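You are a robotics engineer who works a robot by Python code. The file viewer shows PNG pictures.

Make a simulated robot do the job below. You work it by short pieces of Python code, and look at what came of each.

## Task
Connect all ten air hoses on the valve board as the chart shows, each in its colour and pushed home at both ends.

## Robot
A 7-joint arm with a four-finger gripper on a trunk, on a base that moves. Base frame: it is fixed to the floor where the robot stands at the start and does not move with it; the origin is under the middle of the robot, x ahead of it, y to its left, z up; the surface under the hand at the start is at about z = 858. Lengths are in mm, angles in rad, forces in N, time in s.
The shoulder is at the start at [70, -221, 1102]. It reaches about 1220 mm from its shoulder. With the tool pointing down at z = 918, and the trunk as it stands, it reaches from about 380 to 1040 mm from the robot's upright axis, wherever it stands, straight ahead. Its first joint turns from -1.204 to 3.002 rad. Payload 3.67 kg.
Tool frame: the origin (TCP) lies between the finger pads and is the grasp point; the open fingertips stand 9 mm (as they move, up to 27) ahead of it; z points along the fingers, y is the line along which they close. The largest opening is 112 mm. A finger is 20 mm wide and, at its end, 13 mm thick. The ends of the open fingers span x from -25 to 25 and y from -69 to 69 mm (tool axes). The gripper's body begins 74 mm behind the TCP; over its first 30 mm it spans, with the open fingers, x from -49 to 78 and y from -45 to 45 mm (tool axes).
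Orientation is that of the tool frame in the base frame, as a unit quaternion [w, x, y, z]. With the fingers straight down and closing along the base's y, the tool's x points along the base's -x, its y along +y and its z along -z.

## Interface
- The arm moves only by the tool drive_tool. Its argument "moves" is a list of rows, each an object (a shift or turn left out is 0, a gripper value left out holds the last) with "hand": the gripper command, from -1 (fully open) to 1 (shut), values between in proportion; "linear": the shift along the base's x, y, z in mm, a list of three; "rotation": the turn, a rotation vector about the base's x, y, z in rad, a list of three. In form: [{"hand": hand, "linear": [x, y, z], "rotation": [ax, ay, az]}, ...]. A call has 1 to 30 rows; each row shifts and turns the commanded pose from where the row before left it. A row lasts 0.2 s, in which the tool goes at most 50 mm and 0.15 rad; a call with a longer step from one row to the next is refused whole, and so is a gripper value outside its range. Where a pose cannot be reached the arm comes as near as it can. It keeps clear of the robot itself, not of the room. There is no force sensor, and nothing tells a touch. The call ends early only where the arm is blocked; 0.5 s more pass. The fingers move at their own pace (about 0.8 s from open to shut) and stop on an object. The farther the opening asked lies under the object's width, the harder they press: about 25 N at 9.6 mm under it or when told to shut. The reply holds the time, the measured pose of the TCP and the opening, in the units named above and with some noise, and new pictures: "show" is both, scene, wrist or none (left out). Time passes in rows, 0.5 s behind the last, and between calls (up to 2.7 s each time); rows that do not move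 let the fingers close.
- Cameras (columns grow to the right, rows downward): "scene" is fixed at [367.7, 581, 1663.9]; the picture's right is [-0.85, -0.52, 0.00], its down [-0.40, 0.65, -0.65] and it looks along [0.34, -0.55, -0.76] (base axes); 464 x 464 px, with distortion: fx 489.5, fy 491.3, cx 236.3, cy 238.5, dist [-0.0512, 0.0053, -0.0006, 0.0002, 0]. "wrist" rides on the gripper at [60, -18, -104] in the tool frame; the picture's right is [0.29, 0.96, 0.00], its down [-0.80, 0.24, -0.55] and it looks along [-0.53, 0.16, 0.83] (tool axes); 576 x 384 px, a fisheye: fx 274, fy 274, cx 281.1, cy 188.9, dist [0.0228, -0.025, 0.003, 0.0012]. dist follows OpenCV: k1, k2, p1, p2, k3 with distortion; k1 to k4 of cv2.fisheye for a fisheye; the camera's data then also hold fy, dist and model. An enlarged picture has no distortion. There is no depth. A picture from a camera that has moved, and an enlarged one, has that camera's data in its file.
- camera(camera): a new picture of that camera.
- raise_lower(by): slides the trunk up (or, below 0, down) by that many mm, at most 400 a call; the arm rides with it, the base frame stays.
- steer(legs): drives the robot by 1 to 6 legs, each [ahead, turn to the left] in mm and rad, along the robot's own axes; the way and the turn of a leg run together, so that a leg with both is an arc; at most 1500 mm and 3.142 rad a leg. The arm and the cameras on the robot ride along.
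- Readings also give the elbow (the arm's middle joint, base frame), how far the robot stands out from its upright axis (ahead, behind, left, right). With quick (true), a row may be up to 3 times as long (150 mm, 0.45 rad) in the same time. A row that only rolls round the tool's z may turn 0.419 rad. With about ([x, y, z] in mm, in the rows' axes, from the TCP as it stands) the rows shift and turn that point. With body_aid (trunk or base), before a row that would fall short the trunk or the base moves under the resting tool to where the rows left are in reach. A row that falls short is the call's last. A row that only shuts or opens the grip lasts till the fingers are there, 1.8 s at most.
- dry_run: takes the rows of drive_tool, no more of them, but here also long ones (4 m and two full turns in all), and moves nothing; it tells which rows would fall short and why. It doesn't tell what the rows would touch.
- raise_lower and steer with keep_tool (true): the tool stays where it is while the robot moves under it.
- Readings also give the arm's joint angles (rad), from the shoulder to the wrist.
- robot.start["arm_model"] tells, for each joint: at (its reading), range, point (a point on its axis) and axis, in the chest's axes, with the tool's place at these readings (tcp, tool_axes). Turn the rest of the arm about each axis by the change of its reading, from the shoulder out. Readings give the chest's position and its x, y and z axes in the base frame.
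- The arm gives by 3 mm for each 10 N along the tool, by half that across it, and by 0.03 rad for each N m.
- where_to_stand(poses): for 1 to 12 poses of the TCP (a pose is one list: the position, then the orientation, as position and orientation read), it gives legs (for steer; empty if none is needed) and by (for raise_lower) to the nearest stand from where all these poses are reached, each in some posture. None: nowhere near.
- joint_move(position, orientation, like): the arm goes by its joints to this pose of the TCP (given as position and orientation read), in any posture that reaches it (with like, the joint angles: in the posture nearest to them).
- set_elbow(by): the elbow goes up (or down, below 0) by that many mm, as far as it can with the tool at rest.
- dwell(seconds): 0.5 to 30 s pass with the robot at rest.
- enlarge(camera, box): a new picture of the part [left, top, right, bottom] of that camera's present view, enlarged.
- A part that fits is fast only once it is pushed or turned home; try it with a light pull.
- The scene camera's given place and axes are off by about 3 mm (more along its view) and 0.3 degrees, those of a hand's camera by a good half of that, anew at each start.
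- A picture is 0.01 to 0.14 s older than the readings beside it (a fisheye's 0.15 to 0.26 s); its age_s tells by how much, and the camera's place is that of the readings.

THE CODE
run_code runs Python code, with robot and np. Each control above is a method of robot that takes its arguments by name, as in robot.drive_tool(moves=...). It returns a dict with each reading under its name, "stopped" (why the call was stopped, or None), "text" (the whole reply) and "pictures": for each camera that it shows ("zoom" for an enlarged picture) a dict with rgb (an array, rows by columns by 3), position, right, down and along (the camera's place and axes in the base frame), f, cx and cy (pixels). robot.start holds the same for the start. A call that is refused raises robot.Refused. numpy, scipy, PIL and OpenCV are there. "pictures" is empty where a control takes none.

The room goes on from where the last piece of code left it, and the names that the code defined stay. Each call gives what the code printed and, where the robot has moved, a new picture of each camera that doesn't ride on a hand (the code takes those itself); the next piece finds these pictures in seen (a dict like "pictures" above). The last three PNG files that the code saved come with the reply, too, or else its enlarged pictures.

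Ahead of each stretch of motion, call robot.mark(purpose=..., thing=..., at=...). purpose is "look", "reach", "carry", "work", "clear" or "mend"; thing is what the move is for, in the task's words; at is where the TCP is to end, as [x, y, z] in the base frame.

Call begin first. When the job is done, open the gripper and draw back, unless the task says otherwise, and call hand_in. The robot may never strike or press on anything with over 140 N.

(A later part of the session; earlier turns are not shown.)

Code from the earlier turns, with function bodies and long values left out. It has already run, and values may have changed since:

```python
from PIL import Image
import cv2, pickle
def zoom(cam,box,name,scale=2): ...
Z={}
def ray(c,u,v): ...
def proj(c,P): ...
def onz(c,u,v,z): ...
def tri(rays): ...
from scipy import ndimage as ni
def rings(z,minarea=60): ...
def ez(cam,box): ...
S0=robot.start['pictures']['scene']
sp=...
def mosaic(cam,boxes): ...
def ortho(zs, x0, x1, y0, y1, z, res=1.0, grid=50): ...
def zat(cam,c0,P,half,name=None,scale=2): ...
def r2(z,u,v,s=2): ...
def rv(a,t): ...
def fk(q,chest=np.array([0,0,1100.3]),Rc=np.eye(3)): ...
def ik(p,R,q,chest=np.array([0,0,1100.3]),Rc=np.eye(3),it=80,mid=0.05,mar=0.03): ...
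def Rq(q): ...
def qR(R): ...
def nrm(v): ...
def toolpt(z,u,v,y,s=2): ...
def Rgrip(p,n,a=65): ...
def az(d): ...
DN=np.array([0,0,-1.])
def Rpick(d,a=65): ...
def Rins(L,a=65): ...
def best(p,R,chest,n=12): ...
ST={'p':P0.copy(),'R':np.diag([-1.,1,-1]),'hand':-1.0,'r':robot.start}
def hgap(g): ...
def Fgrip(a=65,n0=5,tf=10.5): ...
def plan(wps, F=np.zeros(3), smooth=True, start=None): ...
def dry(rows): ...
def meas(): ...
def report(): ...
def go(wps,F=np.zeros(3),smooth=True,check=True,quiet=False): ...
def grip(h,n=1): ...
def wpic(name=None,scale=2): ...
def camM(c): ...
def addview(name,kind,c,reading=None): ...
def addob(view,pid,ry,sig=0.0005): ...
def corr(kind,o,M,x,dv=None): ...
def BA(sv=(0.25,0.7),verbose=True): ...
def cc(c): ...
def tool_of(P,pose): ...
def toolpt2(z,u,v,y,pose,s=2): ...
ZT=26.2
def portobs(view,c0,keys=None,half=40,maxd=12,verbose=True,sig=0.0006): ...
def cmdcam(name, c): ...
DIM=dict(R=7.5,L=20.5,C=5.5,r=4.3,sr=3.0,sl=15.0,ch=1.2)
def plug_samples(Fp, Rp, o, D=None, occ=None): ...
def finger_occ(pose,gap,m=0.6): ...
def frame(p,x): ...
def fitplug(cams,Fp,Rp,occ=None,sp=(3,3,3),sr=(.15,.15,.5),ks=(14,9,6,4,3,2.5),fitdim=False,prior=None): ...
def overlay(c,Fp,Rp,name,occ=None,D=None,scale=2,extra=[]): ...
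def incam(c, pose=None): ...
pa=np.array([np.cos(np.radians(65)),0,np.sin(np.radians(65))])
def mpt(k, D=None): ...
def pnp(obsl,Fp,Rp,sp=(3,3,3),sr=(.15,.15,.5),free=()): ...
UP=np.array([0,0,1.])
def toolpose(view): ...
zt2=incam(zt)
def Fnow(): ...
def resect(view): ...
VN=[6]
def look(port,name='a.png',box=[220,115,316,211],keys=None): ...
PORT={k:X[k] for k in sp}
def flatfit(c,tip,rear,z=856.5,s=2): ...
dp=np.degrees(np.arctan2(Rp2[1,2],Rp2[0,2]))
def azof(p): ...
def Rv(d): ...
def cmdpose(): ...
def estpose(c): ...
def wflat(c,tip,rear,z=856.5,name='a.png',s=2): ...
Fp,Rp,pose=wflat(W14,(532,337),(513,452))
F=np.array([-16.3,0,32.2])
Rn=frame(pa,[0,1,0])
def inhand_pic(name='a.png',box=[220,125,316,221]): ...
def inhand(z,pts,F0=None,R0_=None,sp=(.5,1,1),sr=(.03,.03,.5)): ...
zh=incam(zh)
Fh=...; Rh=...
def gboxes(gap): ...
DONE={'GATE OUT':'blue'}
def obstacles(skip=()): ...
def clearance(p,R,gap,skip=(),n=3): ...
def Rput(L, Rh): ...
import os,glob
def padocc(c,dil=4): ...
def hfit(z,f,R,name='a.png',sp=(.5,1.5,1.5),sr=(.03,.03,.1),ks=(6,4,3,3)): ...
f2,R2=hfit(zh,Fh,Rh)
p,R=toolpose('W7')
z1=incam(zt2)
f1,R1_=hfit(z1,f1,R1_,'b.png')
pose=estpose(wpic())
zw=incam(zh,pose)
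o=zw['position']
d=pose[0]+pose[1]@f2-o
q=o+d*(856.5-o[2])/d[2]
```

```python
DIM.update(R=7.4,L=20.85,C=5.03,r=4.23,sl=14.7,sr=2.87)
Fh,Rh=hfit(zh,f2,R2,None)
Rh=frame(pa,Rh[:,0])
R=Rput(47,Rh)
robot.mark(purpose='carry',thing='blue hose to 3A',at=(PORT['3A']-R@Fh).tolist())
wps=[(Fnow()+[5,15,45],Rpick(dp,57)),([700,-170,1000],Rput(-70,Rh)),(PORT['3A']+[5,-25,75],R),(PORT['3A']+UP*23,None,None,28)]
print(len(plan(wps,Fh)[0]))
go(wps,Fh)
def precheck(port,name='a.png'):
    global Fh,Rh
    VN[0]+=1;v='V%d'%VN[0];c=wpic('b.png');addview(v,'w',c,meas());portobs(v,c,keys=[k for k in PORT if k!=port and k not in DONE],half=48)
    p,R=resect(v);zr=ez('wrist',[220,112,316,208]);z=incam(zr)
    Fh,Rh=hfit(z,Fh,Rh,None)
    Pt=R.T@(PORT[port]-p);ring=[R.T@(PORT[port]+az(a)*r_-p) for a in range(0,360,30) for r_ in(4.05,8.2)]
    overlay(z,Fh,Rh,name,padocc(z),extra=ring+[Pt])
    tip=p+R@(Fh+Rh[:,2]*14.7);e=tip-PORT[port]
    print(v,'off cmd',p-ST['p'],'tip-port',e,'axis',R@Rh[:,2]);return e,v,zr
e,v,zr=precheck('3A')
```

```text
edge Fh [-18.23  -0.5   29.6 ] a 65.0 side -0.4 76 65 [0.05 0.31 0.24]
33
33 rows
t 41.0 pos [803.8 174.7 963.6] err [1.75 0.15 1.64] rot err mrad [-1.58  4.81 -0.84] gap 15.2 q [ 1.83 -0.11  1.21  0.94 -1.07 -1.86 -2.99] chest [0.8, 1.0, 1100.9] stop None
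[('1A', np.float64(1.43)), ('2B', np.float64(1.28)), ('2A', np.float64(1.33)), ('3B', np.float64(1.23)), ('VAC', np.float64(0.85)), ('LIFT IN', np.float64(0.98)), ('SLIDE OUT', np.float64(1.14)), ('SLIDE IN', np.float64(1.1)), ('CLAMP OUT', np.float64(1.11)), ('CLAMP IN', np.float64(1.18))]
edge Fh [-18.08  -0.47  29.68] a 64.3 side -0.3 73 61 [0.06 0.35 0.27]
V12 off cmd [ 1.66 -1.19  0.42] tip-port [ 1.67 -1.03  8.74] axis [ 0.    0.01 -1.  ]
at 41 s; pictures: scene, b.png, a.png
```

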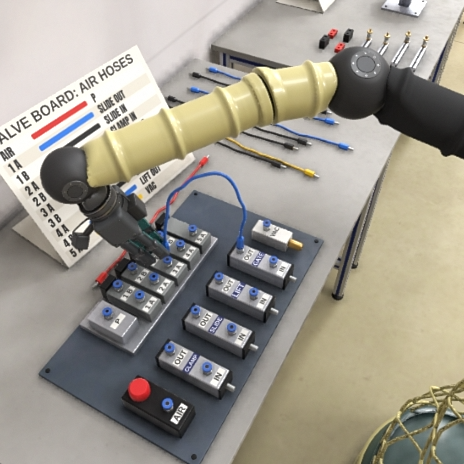

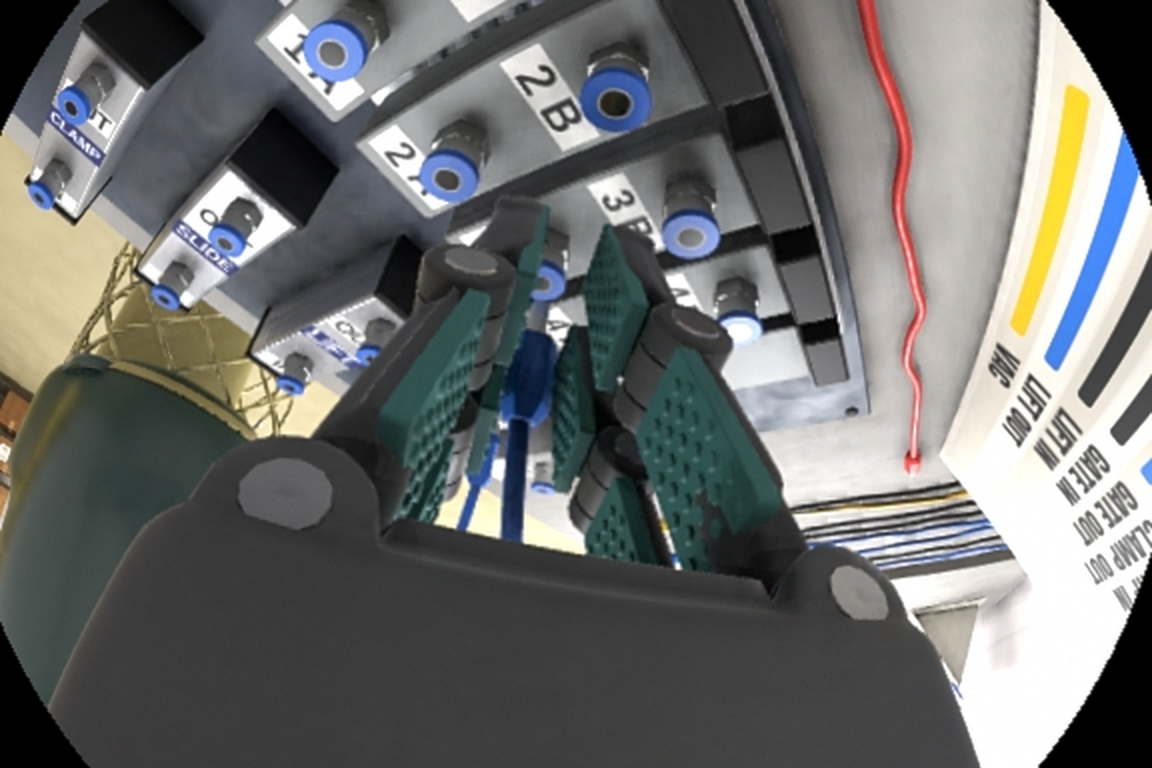

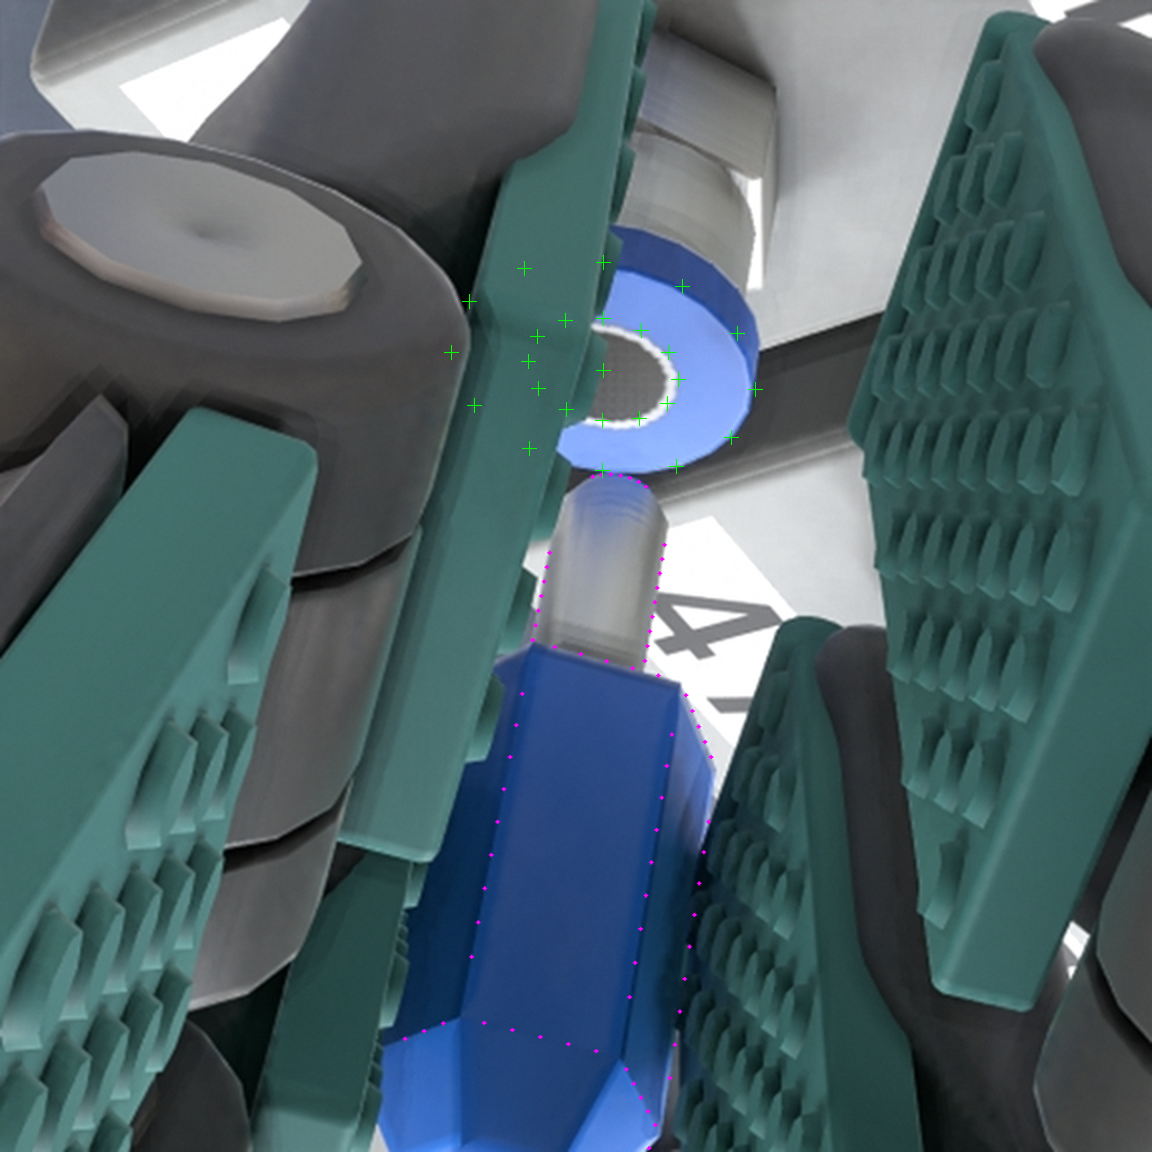

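```python
def ringfit(z,P):
    # z: picture placed in the base frame; returns pixel of the ring centre
    im=cv2.GaussianBlur(np.sqrt(z['rgb'].astype(np.float32)+4)*16,(0,0),0.9);occ=padocc(z,6);off=np.zeros(2);c0=proj(z,P)[0]
    for kk in(7,4,2.5):
        A=[];b=[]
        for r_,angs in((4.15,range(0,360,10)),(8.2,range(0,360,8))):
            Q=np.array([P+az(a)*r_ for a in angs]);T=np.array([az(a+90) for a in angs]);uv=proj(z,Q);t=proj(z,Q+T*.1)-uv;t/=np.linalg.norm(t,axis=1)[:,None];n=np.c_[-t[:,1],t[:,0]]
            n*=np.sign(((uv-c0)*n).sum(1))[:,None];uv=uv+off;s=np.arange(-kk-1,kk+1.01,.25);q=uv[:,None]+s[None,:,None]*n[:,None]
            pr=cv2.remap(im,q[...,0].astype(np.float32),q[...,1].astype(np.float32),cv2.INTER_CUBIC)
            bl=pr[...,2]-pr[...,0];g=(bl[:,4:]-bl[:,:-4]) if r_<5 else np.linalg.norm(pr[:,4:]-pr[:,:-4],axis=2)
            j=g.argmax(1);ok=(g.max(1)>3)&(j>0)&(j<g.shape[1]-1)&~occ(Q,None)
            A+=[np.r_[n[i],r_<5,r_>5] for i in np.where(ok)[0]];b+=list(s[2:-2][j][ok])
        A=np.array(A,float);b=np.array(b);x=np.zeros(4)
        for it in range(8):
            w_=1/(1+((b-A@x)/.8)**2);x=np.linalg.solve(A.T@(A*w_[:,None])+np.diag([.01,.01,10,10]),A.T@(w_*b))
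        off=off+x[:2]
    return c0+off,int((abs(b-A@x)<1).sum()),x[2:]
def align(port,v,zr,name='a.png'):
    p,R=toolpose(v);zw=incam(zr,(p,R));uv,n,dr=ringfit(zw,PORT[port]);print('ring',uv-proj(zw,PORT[port])[0],n,dr)
    if n>20: addob(v,port,ray(zr,*uv),0.0003)
    p,R=resect(v);zw=incam(zr,(p,R));o,d=ray(zw,*uv);Pp=o+d*((PORT[port]-o)@d) if n>20 else PORT[port]
    tip=p+R@(Fh+Rh[:,2]*14.7);e=tip-Pp;print('tip-port',e)
    z=incam(zr);ring=[R.T@(Pp+az(a)*r_-p) for a in range(0,360,30) for r_ in(4.15,8.2)]
    if name: overlay(z,Fh,Rh,name,padocc(z),extra=ring)
    return e,(p,R)
e,pose=align('3A',v,zr)
zs=cc(zat('scene',S0,PORT['3A']+UP*15,25));Fw=pose[0]+pose[1]@Fh;Rw=pose[1]@Rh
overlay(zs,Fw,Rw,'c.png',extra=[PORT['3A'],PORT['2A'],PORT['3B']]);
```

```text
ring [-1.55  2.13] 33 [ 0.18 -0.3 ]
tip-port [ 1.85 -1.01  8.51]
at 41 s; pictures: a.png, c.png
```

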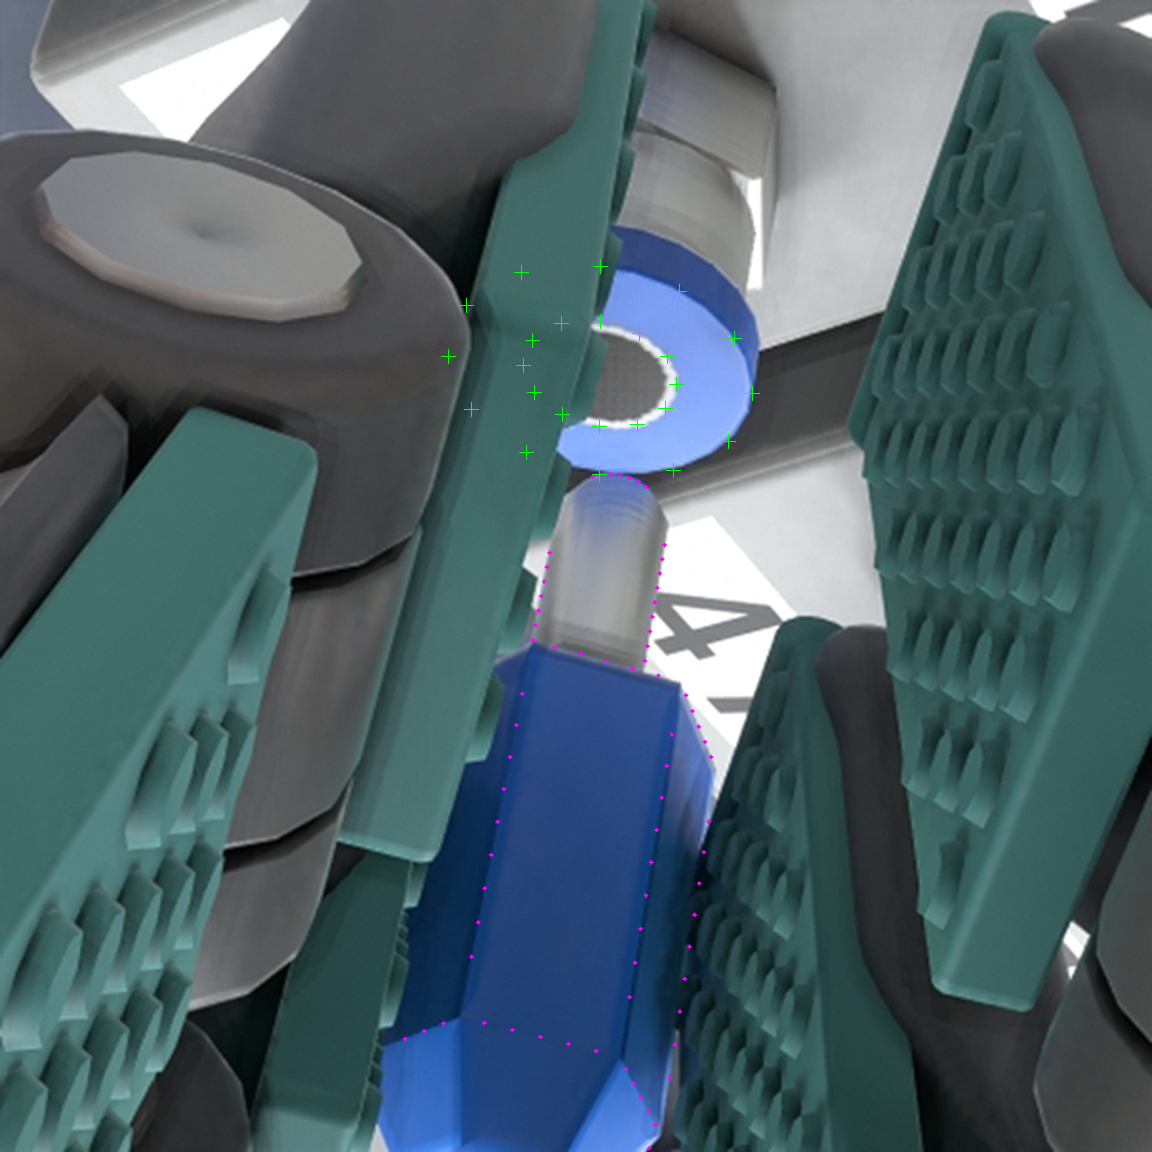

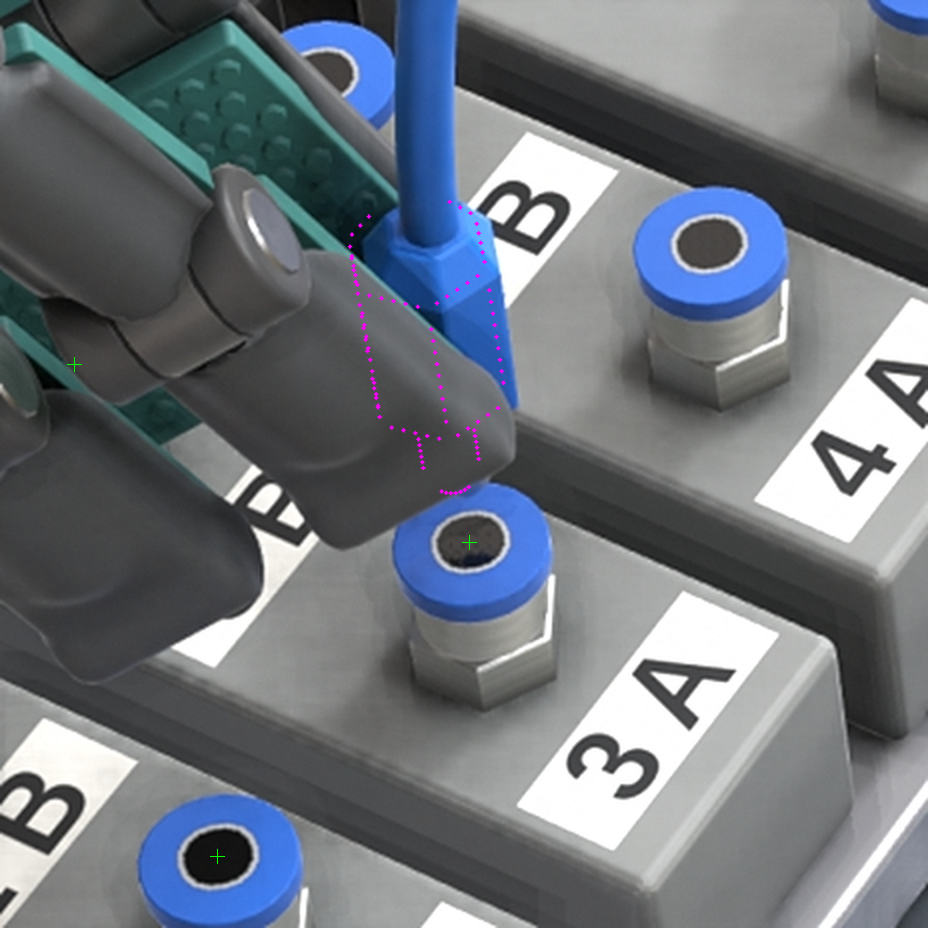

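```python
for k in DIM: DIM[k]*=1.005
Fh,Rh=hfit(incam(zr),Fh,Rh,None)
def push(port,e,over=7.0,thing=''):
    # e: tip minus port; correct sideways on the first part, then straight down
    f=Fnow();c=np.array([-e[0],-e[1],0]);d=e[2]+14.7+over
    robot.mark(purpose='work',thing='push hose home in '+port,at=(ST['p']+c-UP*d).tolist())
    go([(f+c-UP*(e[2]-4),None,None,3),(f+c-UP*d,None,None,5)],Fh)
def seat(port,name='a.png'):
    VN[0]+=1;v='V%d'%VN[0];c=wpic();addview(v,'w',c,meas());portobs(v,c,keys=[k for k in PORT if k!=port and k not in DONE],half=48,verbose=False)
    p,R=resect(v);z=incam(ez('wrist',[220,112,316,208]));f,R_=hfit(z,Fh,Rh,None)
    Image.fromarray(z['rgb']).resize((1152,1152),Image.LANCZOS).save(name)
    print('give',p-ST['p'],'port in tool',R.T@(PORT[port]-p),'F-port',p+R@f-PORT[port]);return p-ST['p']
push('3A',np.array([1.25,-1.6,8.0]))
give=seat('3A')
```

```text
edge Fh [-18.45  -0.4   30.34] a 64.2 side -0.3 73 62 [0.06 0.34 0.26]
10 rows
t 43.4 pos [802.  176.6 939.8] err [1.2  0.45 7.54] rot err mrad [-10.24  10.03   0.44] gap 15.2 q [ 1.79 -0.12  1.21  0.93 -1.09 -1.85 -2.99] chest [0.2, -0.5, 1104.5] stop None
edge Fh [-17.31  -0.68  28.06] a 64.9 side 0.2 63 41 [0.08 0.41 0.31]
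give [ 1.45 -0.62  8.13] port in tool [-18.02  -0.07  31.48] F-port [0.99 1.97 2.77]
at 43 s; pictures: scene, a.png
```

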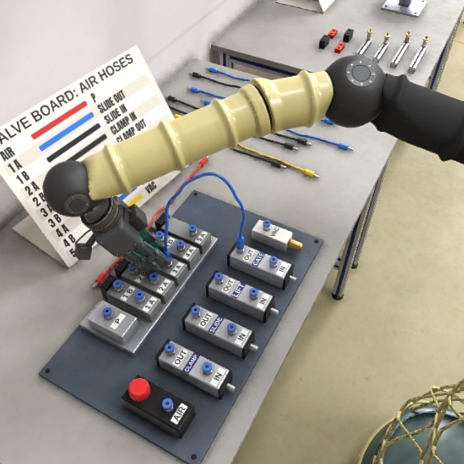

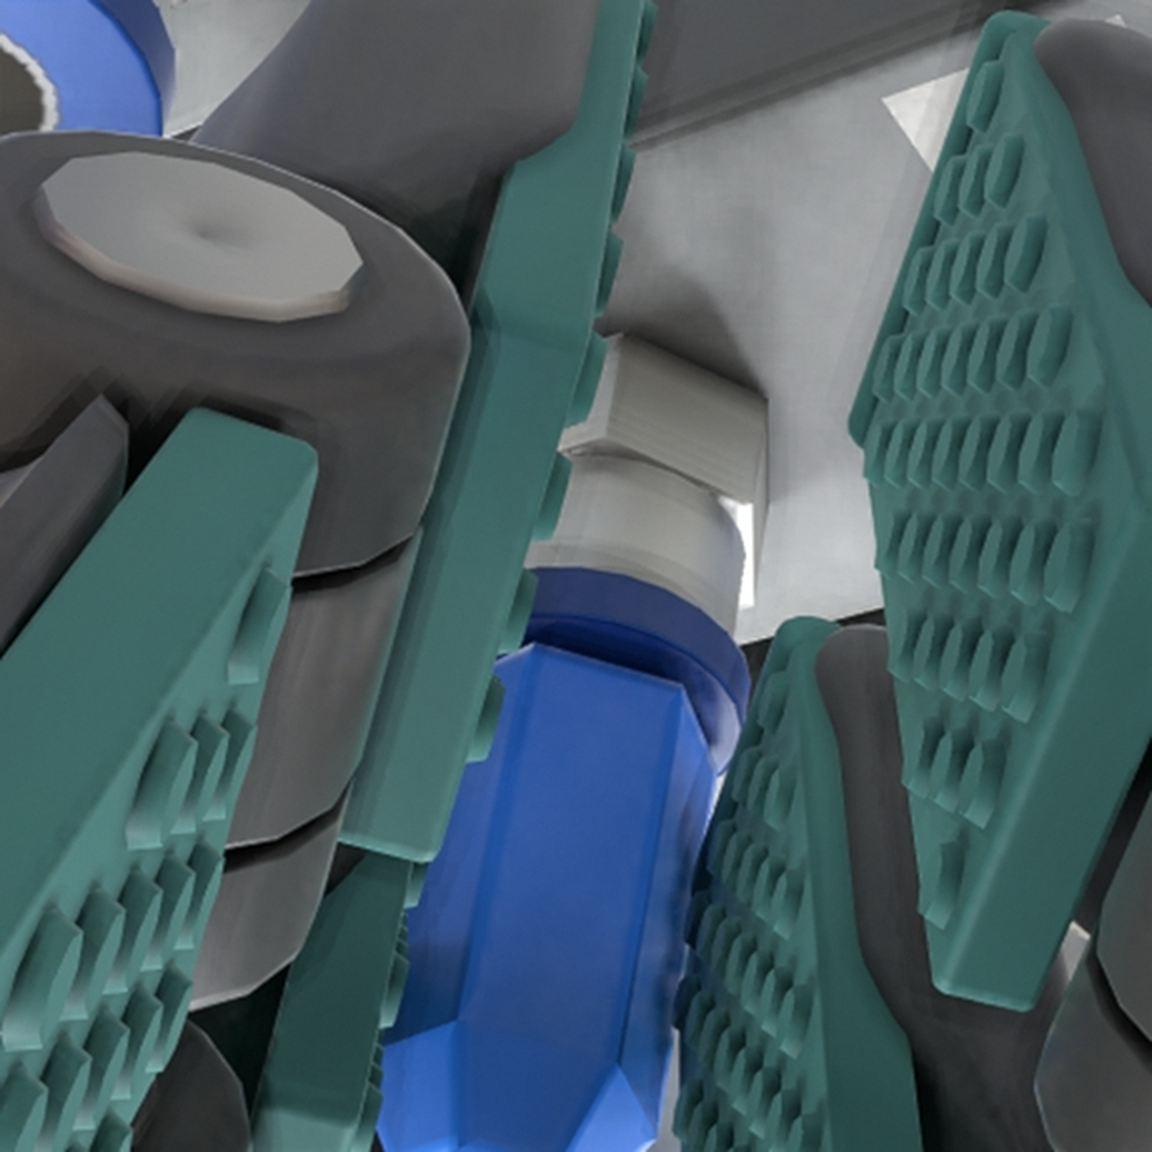

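```python
go([(Fnow()-UP*2.5,None,None,3)],Fh)
give=seat('3A')
```

```text
1 rows
t 43.8 pos [802.2 176.6 939.6] err [1.4  0.45 9.84] rot err mrad [-13.98  12.66  -1.3 ] gap 15.2 q [ 1.79 -0.12  1.21  0.93 -1.09 -1.86 -2.99] chest [-0.2, -0.5, 1104.5] stop None
edge Fh [-18.85  -0.39  31.09] a 63.3 side -0.3 61 41 [0.09 0.46 0.34]
give [ 1.72 -0.57  9.46] port in tool [-18.53  -0.11  30.64] F-port [-0.54 -0.15 -0.27]
at 44 s; pictures: scene, a.png
```

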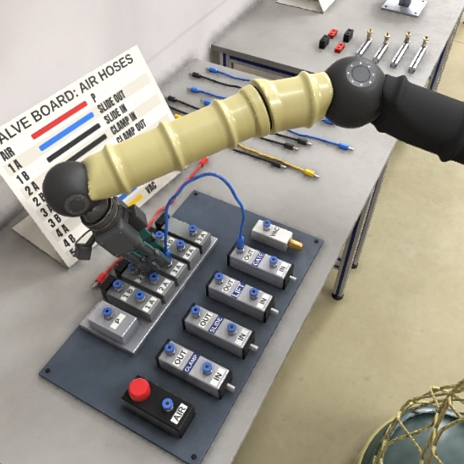

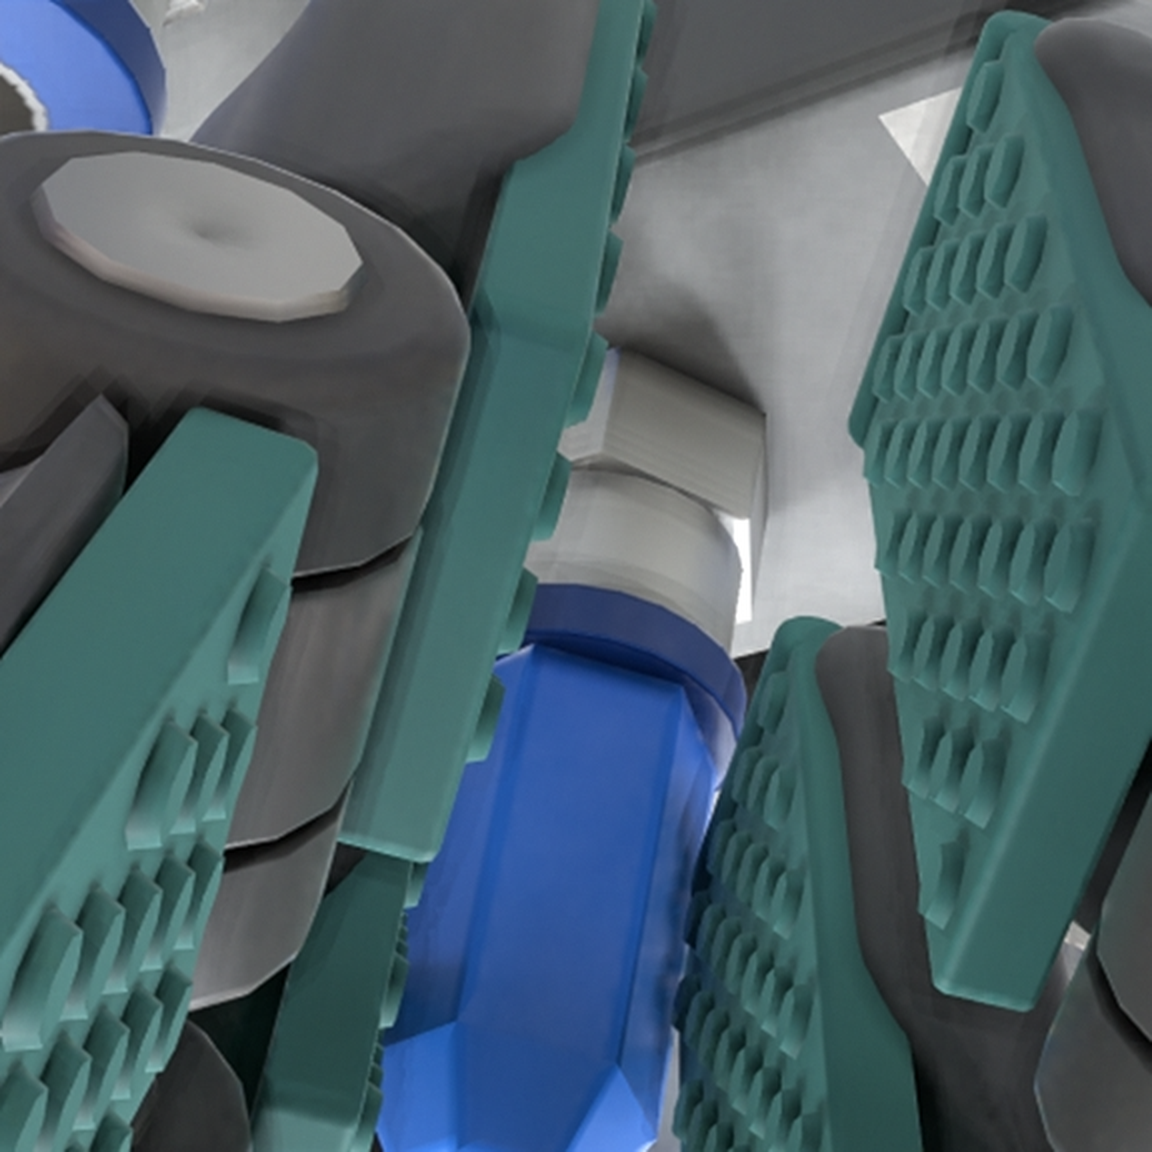

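```python
DONE['3A']='blue'
X=BA(sv=(0.5,1.5));PORT={k:X[k] for k in sp}
sc=cc(S0);BL=onz(sc,69,268,850);BR=onz(sc,195.5,158.5,850);o,d=ray(sc,135,45);n=nrm(BL-BR);TR=o+d*((BR-o)@n)/(d@n);print('chart',BL,BR,TR)
zm=cc(Z['m']);zb=cc(Z['b'])
# table front edge and far plugs
print('edge',[onz(sc,u,v,850).round() for u,v in[(232,464),(300,327),(370,187),(405,120)]],'rear',onz(sc,195,59,850))
zh1=cc(Z['h1']);FAR={}
for k,(tip,rear) in {'blue550':((432,144),(522,165)),'black500':((302,182),(392,205)),'blue430':((286,298),(383,318)),'blue400':((390,395),(488,420)),'black360':((112,362),(205,386))}.items():
    f,p_=flatfit(Z['h1'],tip,rear);f,R_,info=fitplug([zh1],f,frame(p_,np.cross(UP,p_)),sp=(2,.1,2),sr=(.01,.1,.02),ks=(8,6,4,3,2.5));FAR[k]=(f,azof(R_[:,2]));print(k,FAR[k],info['n'],info['inl'])
# solenoid corner of valve 5 in the scene and in the side view
print('solenoid',tri([r2(zm,540,66),r2(zb,1088,908)]),tri([r2(zm,500,51),r2(zb,1125,908)]))
print('valve top',tri([r2(zm,832,213),r2(zb,612,905)]),tri([r2(zm,897,132),r2(zb,688,810)]))
print({k:PORT[k] for k in('4B','5A','LIFT OUT')})
```

```text
cal [ 2.36  0.21  1.97 -2.41  0.14 -1.57  3.46  2.48 -1.74  1.35 -0.7  -0.39]
sd [1.16 1.31 1.71 1.34 1.17 1.06 0.42 0.4  0.58 1.08 0.88 0.9 ]
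rms 0.31124062542004327
W10 [ 1.08  1.3   0.79  1.85  1.18 -2.31]
W11 [-0.74 -0.78 -0.33  0.31  0.86  0.04]
W12 [-0.09 -0.05  0.01  0.28  0.66  0.34]
V12 [ 0.94 -0.34 -0.   -1.44 -0.81  1.49]
V13 [-0.45  0.74  0.15  3.11  0.42  1.05]
V14 [ 0.41  0.01 -0.36 -1.08  0.74 -0.8 ]
chart [981.88 240.46 850.  ] [ 953.57 -182.67  850.  ] [1108.8  -193.06 1107.55]
edge [array([489., 390., 850.]), array([509., 113., 850.]), array([ 538., -317.,  850.]), array([ 553., -622.,  850.])] rear [1231.11 -580.6   850.  ]
len 39.65199490983795
blue550 (array([1150.45, -545.59,  856.5 ]), np.float64(4.147985265705118)) 100 97
len 40.04538696830806
black500 (array([1178.53, -495.3 ,  856.5 ]), np.float64(5.587559908248352)) 96 92
len 40.03268182992078
blue430 (array([1136.82, -426.02,  856.5 ]), np.float64(9.08556042461278)) 101 101
len 40.101825594925984
blue400 (array([1066.52, -393.03,  856.5 ]), np.float64(3.818915959018428)) 99 97
len 39.26335336703557
black360 (array([1166.54, -355.63,  856.49]), np.float64(2.7409701694881607)) 97 84
solenoid (array([870.94,  68.02, 897.65]), [6.980214872060716, 6.980214872060618]) (array([882.57,  71.34, 899.67]), [6.167443059226746, 6.167443059226738])
valve top (array([768.63,  57.37, 867.97]), [3.5729305029606033, 3.572930502960492]) (array([755.87,  42.73, 901.76]), [0.46122368177957046, 0.4612236817795272])
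{'4B': array([834.06, 110.96, 920.13]), '5A': array([786.81,  62.37, 920.2 ]), 'LIFT OUT': array([679.17, 130.38, 912.3 ])}
at 44 s; pictures: none, as the robot has not moved
```

```python
print('solenoid',tri([r2(zm,540,66),r2(zb,1003,836)]),tri([r2(zm,500,51),r2(zb,1040,815)]))
def release(give,gap=22):
    f=Fnow()
    go([(f+UP*max(0,give-2.0),None,None,8),(f+UP*max(0,give-1.5),None,hgap(gap),.5)],Fh,smooth=False,quiet=True,check=False)
    grip(hgap(gap))
def back(d): return Fnow()-ST['R'][:,2]*d
F=np.array([-16.5,0,32.6])
f,dp=FAR['blue400']
robot.mark(purpose='clear',thing='blue hose at 3A',at=(ST['p']-ST['R'][:,2]*60).tolist())
release(9.0,21.5)
robot.mark(purpose='reach',thing='second blue hose, far plug',at=(f-Rpick(dp)@F).tolist())
wps=[(back(45),None,None,22),([840,130,1110],Rins(35),hgap(26)),([900,-130,1130],Rins(10,80)),(f+[-40,0,120],Rpick(dp,50)),(f+[-4,0,14],Rpick(dp),None,35)]
rows,Ps,Qs,_=plan(wps,Fh);print(len(rows),dry(rows))
```

```text
solenoid (array([855.12,  80.71, 905.81]), [2.5446594826015154, 2.544659482601596]) (array([863.82,  86.68, 911.49]), [3.599967180758094, 3.5999671807580857])
t 44.9 pos [803.3 176.6 938.2] err [2.5  0.45 0.94] rot err mrad [-4.84 -3.46 -1.7 ] gap 21.3 q [ 1.8  -0.11  1.21  0.95 -1.09 -1.83 -2.98] chest [0.3, -1.0, 1103.5] stop None
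29 would fall short: row 7 (row 7: joint 6, 7 at its end (1 is at the shoulder); short by 43.0 mm and 0.052 rad; another posture of the arm reaches the last pose; with body_aid the robot looks for a place from which the rows are in reach)
at 45 s; pictures: scene
```

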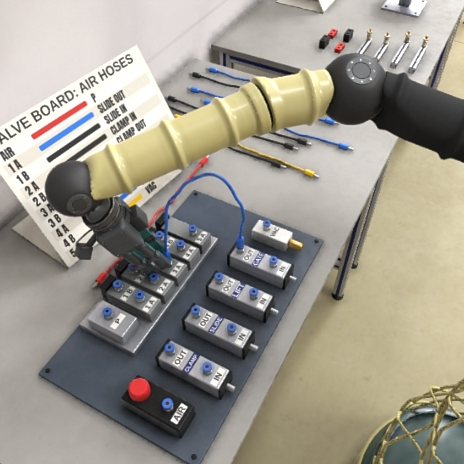

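```python
wps=[(back(40),None,None,22),([835,150,1070],Rins(22,82),hgap(26)),([880,-120,1110],Rins(5,110)),(f+[-50,0,120],Rpick(dp,52)),(f+[-4,0,14],Rpick(dp),None,35)]
rows,Ps,Qs,_=plan(wps,Fh);print(len(rows),dry(rows))
go(wps,Fh)
def wauto(f,dp,z=856.5,name='a.png',ks=(20,14,10,7,5,4,3)):
    c=wpic('b.png');pose=estpose(c);cw=incam(c,pose);pp=az(dp)
    zz=incam(zat('wrist',cw,f-pp*5,48),pose);occ=padocc(zz);best_=None
    for da in(0,-2,2,-4,4):
        Fp,Rp,info=fitplug([zz],np.r_[(f+pp*da)[:2],z],frame(pp,np.cross(UP,pp)),occ,sp=(2,.1,2),sr=(.01,.1,.02),ks=ks)
        if best_ is None or info['inl']>best_[2]['inl']: best_=(Fp,Rp,info)
    Fp,Rp,info=best_
    overlay(zz,Fp,Rp,name,occ);print('F',Fp,'vs',Fp-f,'az',azof(Rp[:,2]),info['n'],info['inl'],'in tool',pose[1].T@(Fp-pose[0]),'pose off',pose[0]-ST['p'])
    return Fp,azof(Rp[:,2]),pose[0]-ST['p']
Fp,dp,off=wauto(f,dp)
```

```text
27 every row is in reach
27 rows
t 51.5 pos [1043.6 -394.4  902. ] err [0.71 0.34 1.96] rot err mrad [ 1.2   4.58 -1.74] gap 25.6 q [ 1.62  0.89  1.26  1.43 -2.6  -0.46 -1.87] chest [0.7, -0.5, 1114.3] stop None
F [1064.9  -394.52  856.44] vs [-1.62 -1.49 -0.05] az 3.086580253131056 94 88 in tool [-31.33   1.52  38.63] pose off [0.34 0.25 1.2 ]
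at 52 s; pictures: scene, b.png, a.png
```

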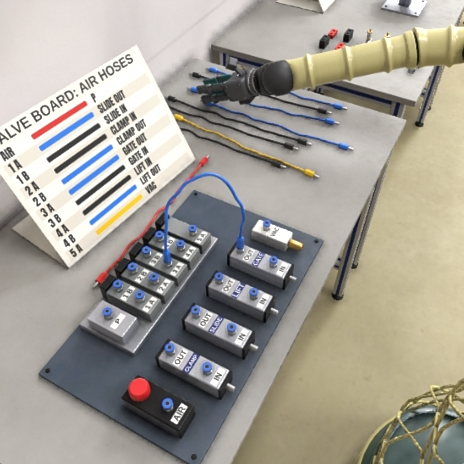

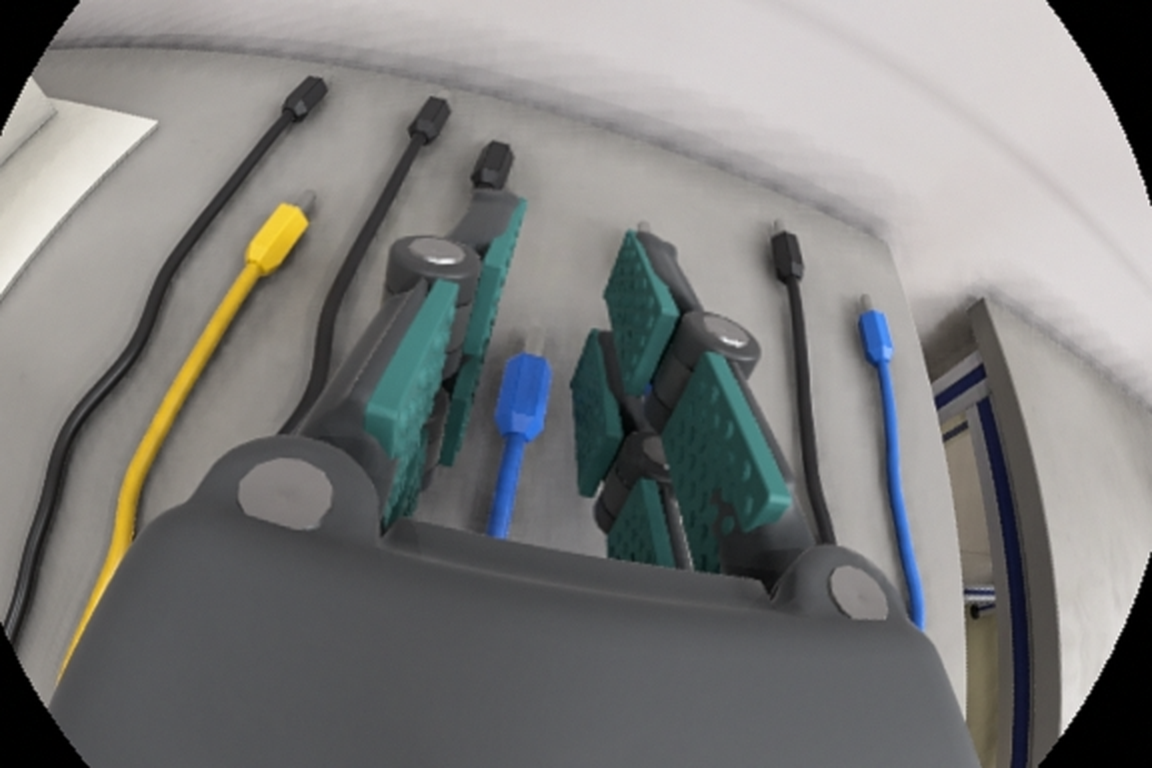

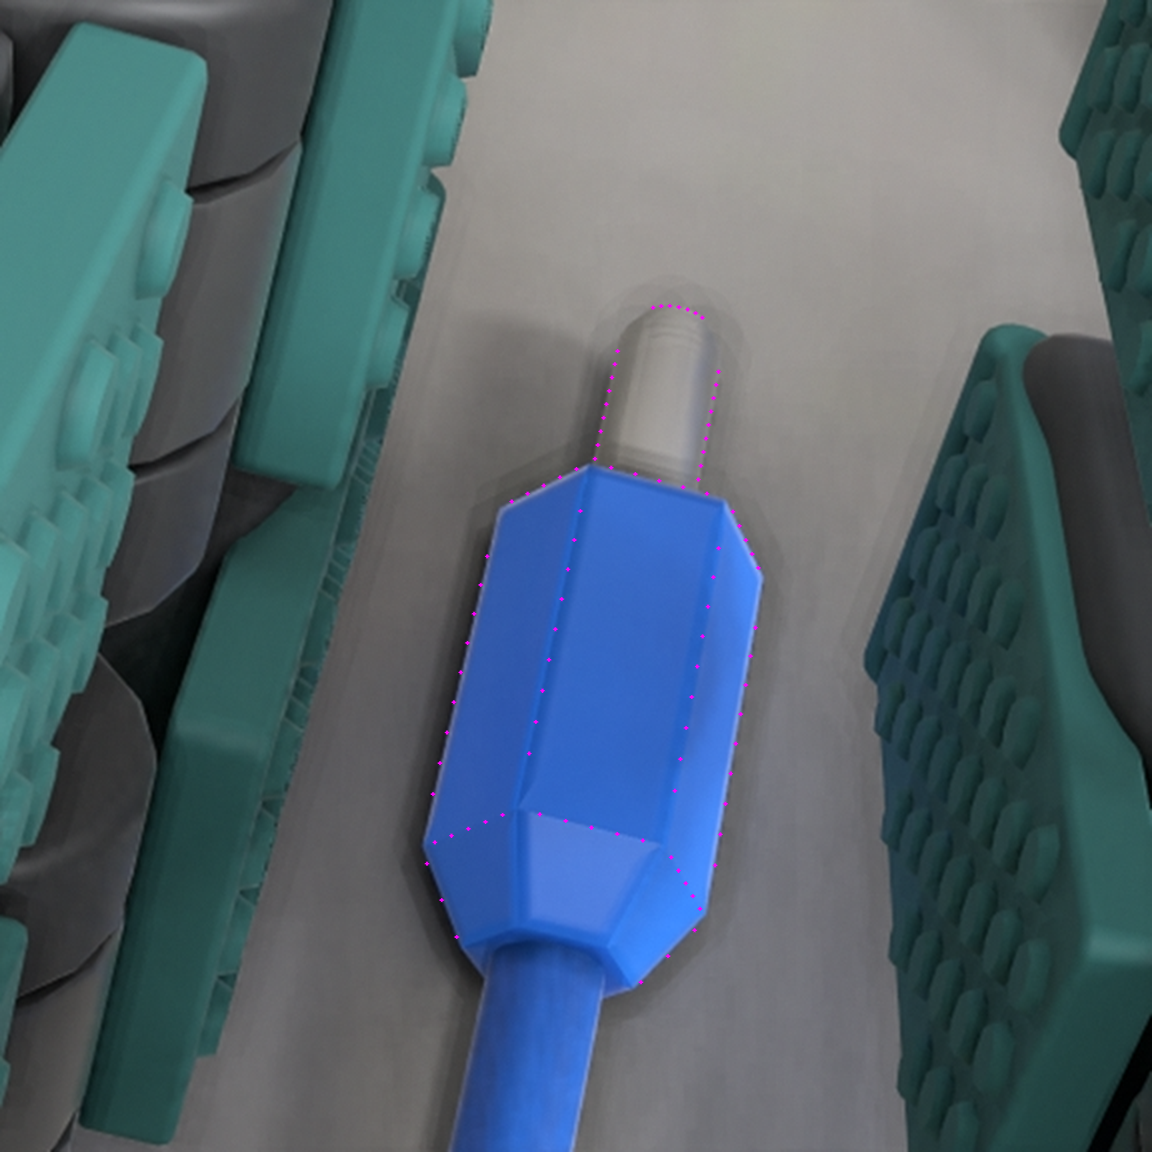

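```python
c=wpic();pose=estpose(c);cw=incam(c,pose);cw['cor']=1
for k,(tip,rear) in {'black250':((329,78),(286,118)),'black320':((445,92),(416,142)),'yellow':((313,193),(253,270))}.items():
    f_,p_=flatfit(cw,tip,rear);zz=incam(zat('wrist',cw,f_-p_*5,48),pose)
    f_,R_,info=fitplug([zz],f_,frame(p_,np.cross(UP,p_)),padocc(zz),sp=(3,.1,4),sr=(.01,.1,.02),ks=(20,14,10,8,6,4,3));FAR[k]=(f_,azof(R_[:,2]));print(k,FAR[k],info['n'],info['inl'])
    if k=='black250': overlay(zz,f_,R_,'c.png')
F=np.array([-16.5,-0.3,32.6])
def take(Fp,dp,off,gap=24):
    go([(Fp-off,Rpick(dp),hgap(gap),7)],F);grip(1)
    z=incam(ez('wrist',[220,125,316,221]));return z
def hauto(z,name='a.png',rolls=(0,),F0=None,shifts=(0,-1.5,1.5,-3,3),R0_=None,sr=(.03,.03,.1),sp=(.5,1.5,1.5)):
    occ=padocc(z);b=None;F0=F if F0 is None else F0;R0_=Rn if R0_ is None else R0_
    for ro in rolls:
        for da in shifts:
            f,R,info=fitplug([z],F0+R0_[:,2]*da,R0_@rv([0,0,1],np.radians(ro)),occ,sp=sp,sr=sr,ks=(14,10,7,5,4,3))
            if b is None or info['inl']>b[2]['inl']: b=(f,R,info)
    return hfit(z,b[0],b[1],name,sp=sp,sr=sr)
zh=take(Fp,dp,off);Fh,Rh=hauto(zh)
```

```text
len 38.38374105797555
black250 (array([1178.73, -260.17,  856.46]), np.float64(1.9458724397780054)) 90 68
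len 44.880420536830385
black320 (array([1184.14, -321.02,  856.48]), np.float64(3.81325246440249)) 89 60
len 41.52687616837569
yellow (array([1095.39, -296.42,  856.43]), np.float64(-1.6631930461699063)) 88 74
5 rows
t 52.8 pos [1041.6 -395.1  884.7] err [-0.44  1.18  0.72] rot err mrad [-0.71  2.83 -4.48] gap 24.1 q [ 1.59  0.89  1.28  1.43 -2.66 -0.48 -1.83] chest [0.7, -0.6, 1114.3] stop None
t 53.4 pos [1041.4 -395.   884.9] err [-0.64  1.28  0.92] rot err mrad [-0.71  2.83 -4.48] gap 15.4 q [ 1.59  0.89  1.27  1.43 -2.66 -0.48 -1.83] chest [0.7, -0.8, 1114.3] stop None
edge Fh [-18.36   0.24  38.31] a 63.2 side -0.9 74 61 [0.07 0.38 0.3 ]
at 53 s; pictures: scene, c.png, a.png
```

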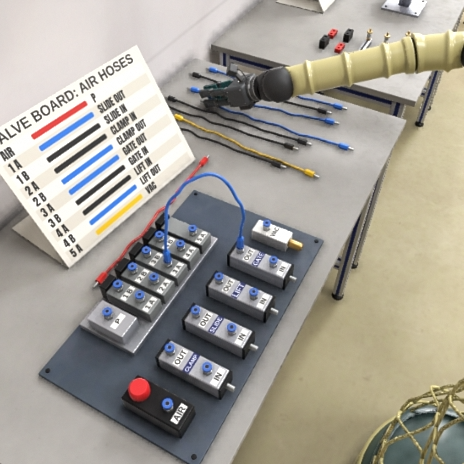

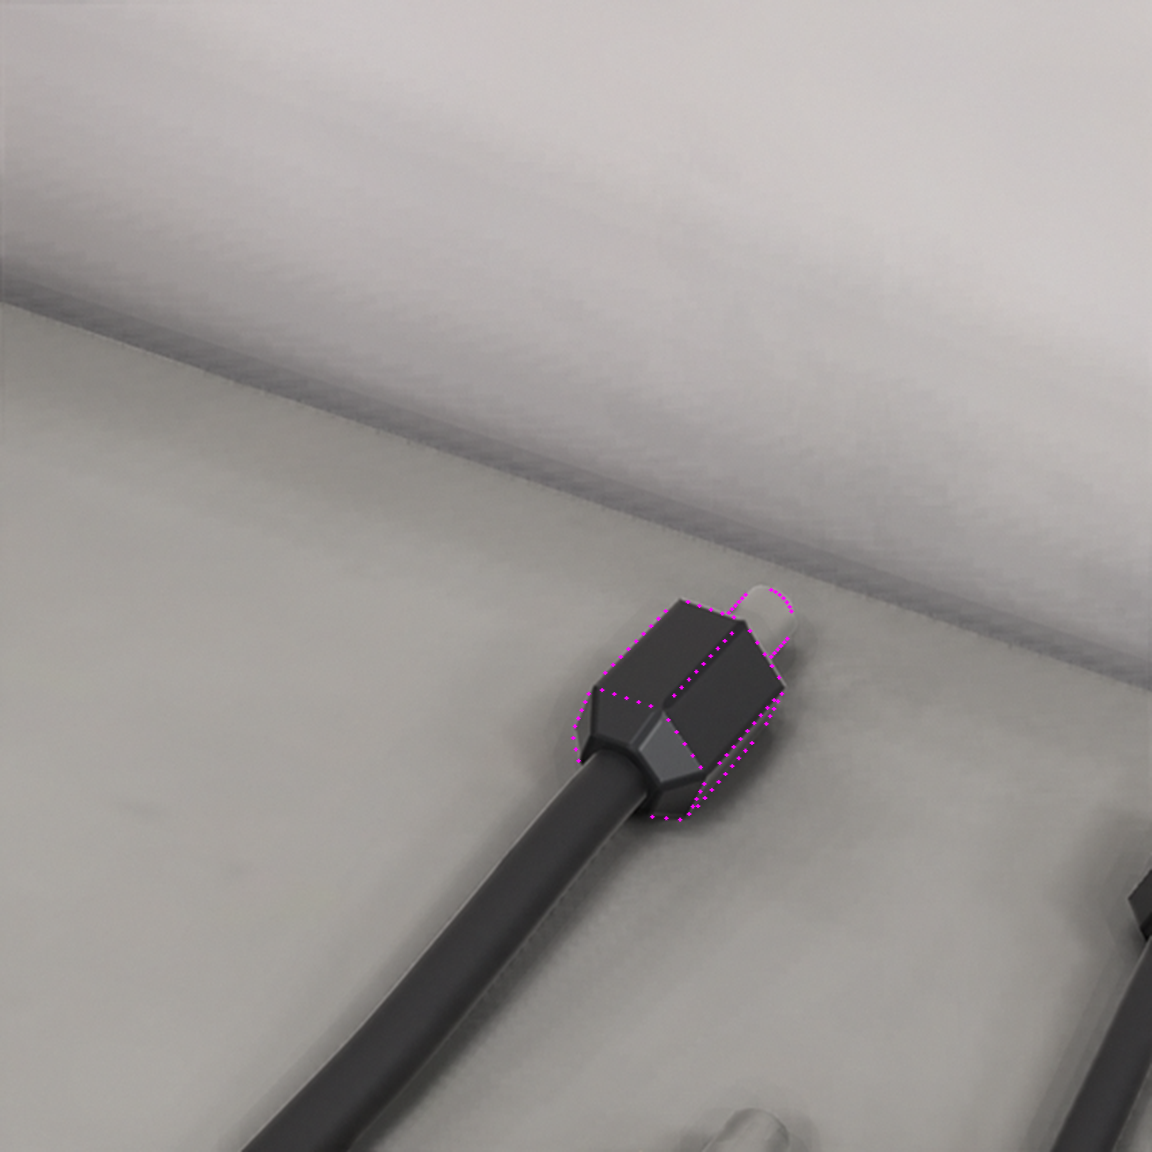

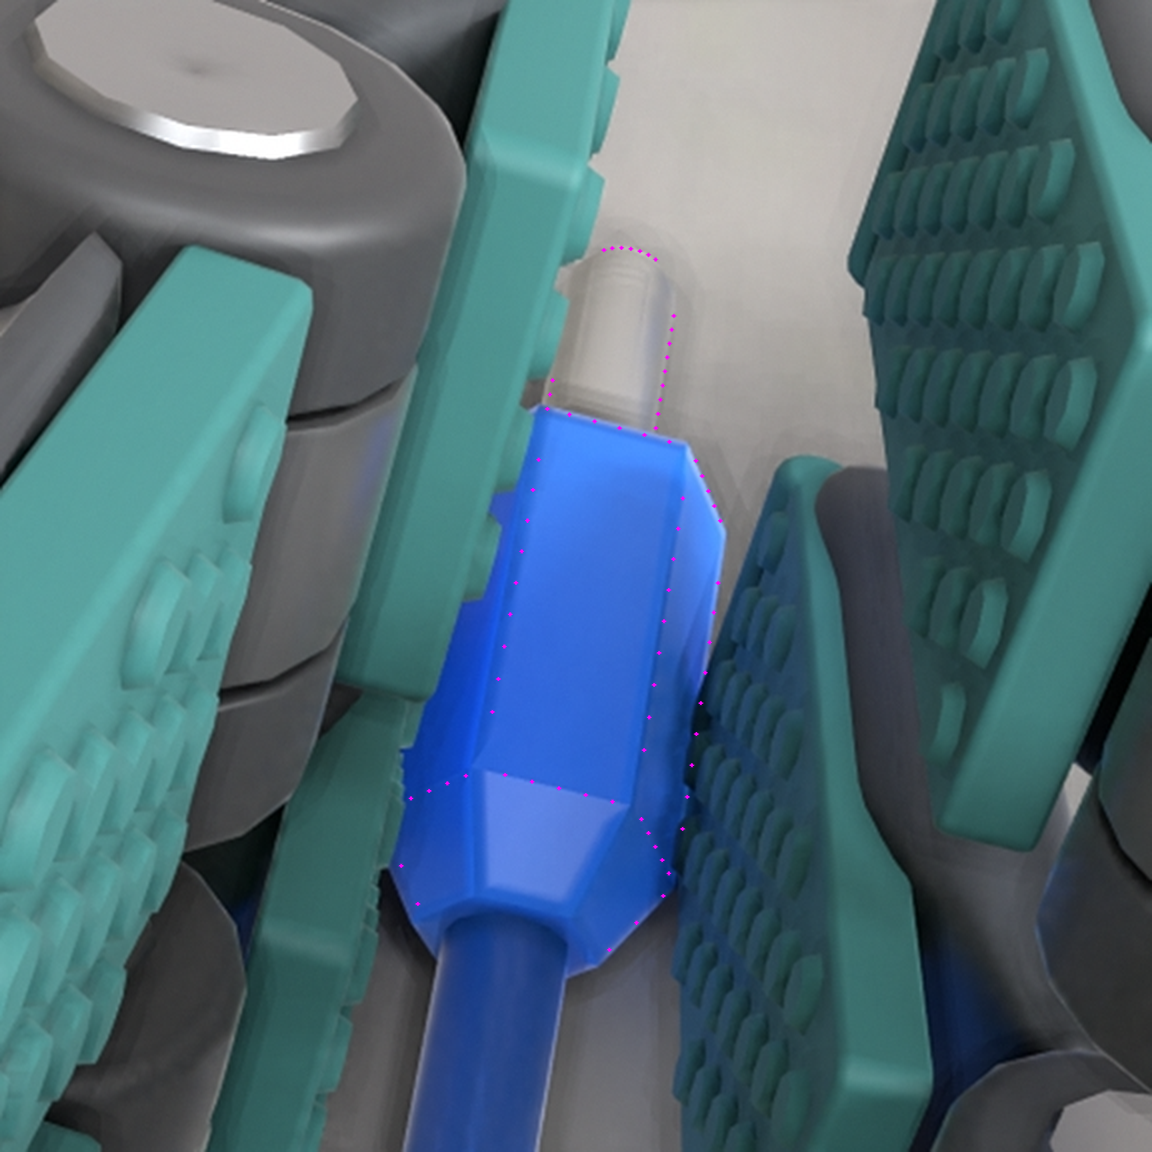

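```python
zs=cc(zat('scene',S0,Fp+[-10,0,10],20));c=wpic();pose=estpose(c)
pts=[pose[0]+pose[1]@np.array(q) for q in [(-25,-7.7,26.2),(-25,-20.7,26.2),(-5,-20.7,26.2),(25,-20.7,26.2),(25,-7.7,26.2),(25,7.7,26.2),(25.1,-20.7,-21.6),(25.1,20.7,-21.6)]]
overlay(zs,pose[0]+pose[1]@Fh,pose[1]@Rh,'c.png',extra=pts)
print(pose[0]-ST['p'],pose[0]+pose[1]@Fh,ST['r']['chest axes'],ST['r']['robot x, y, heading'])
# same plug colour at a known table spot, both cameras
cw=incam(c,pose)
for k in('blue550','black500','yellow'):
    f_,d_=FAR[k];zz=incam(zat('wrist',cw,f_,48),pose);z2=cc(zat('scene',S0,f_,39))
    for cams in([zz],[z2],[zz,z2]):
        f2,R_,info=fitplug(cams,f_,frame(az(d_),np.cross(UP,az(d_))),None,sp=(4,4,4),sr=(.01,.1,.02),ks=(20,14,10,8,6,4,3,3));print(k,len(cams),f2,info['n'],info['inl'])
```

```text
[-0.63  0.33  0.63] [1068.25 -394.85  851.7 ] [[1.0, 0.0, -0.0004], [0.0, 1.0, 0.0008], [0.0004, -0.0008, 1.0]] [0.2, 1.2, -0.002]
blue550 1 [1152.   -549.37  853.53] 95 89
blue550 1 [1151.83 -547.78  854.95] 99 96
blue550 2 [1154.99 -552.01  851.54] 195 173
black500 1 [1178.2  -497.58  854.59] 82 74
black500 1 [1179.59 -496.85  855.29] 98 91
black500 2 [1180.28 -498.6   853.54] 190 146
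yellow 1 [1096.39 -296.36  854.59] 100 94
yellow 1 [1097.73 -294.19  856.26] 90 79
yellow 2 [1096.8 -296.1  854.2] 174 150
at 53 s; pictures: c.png
```

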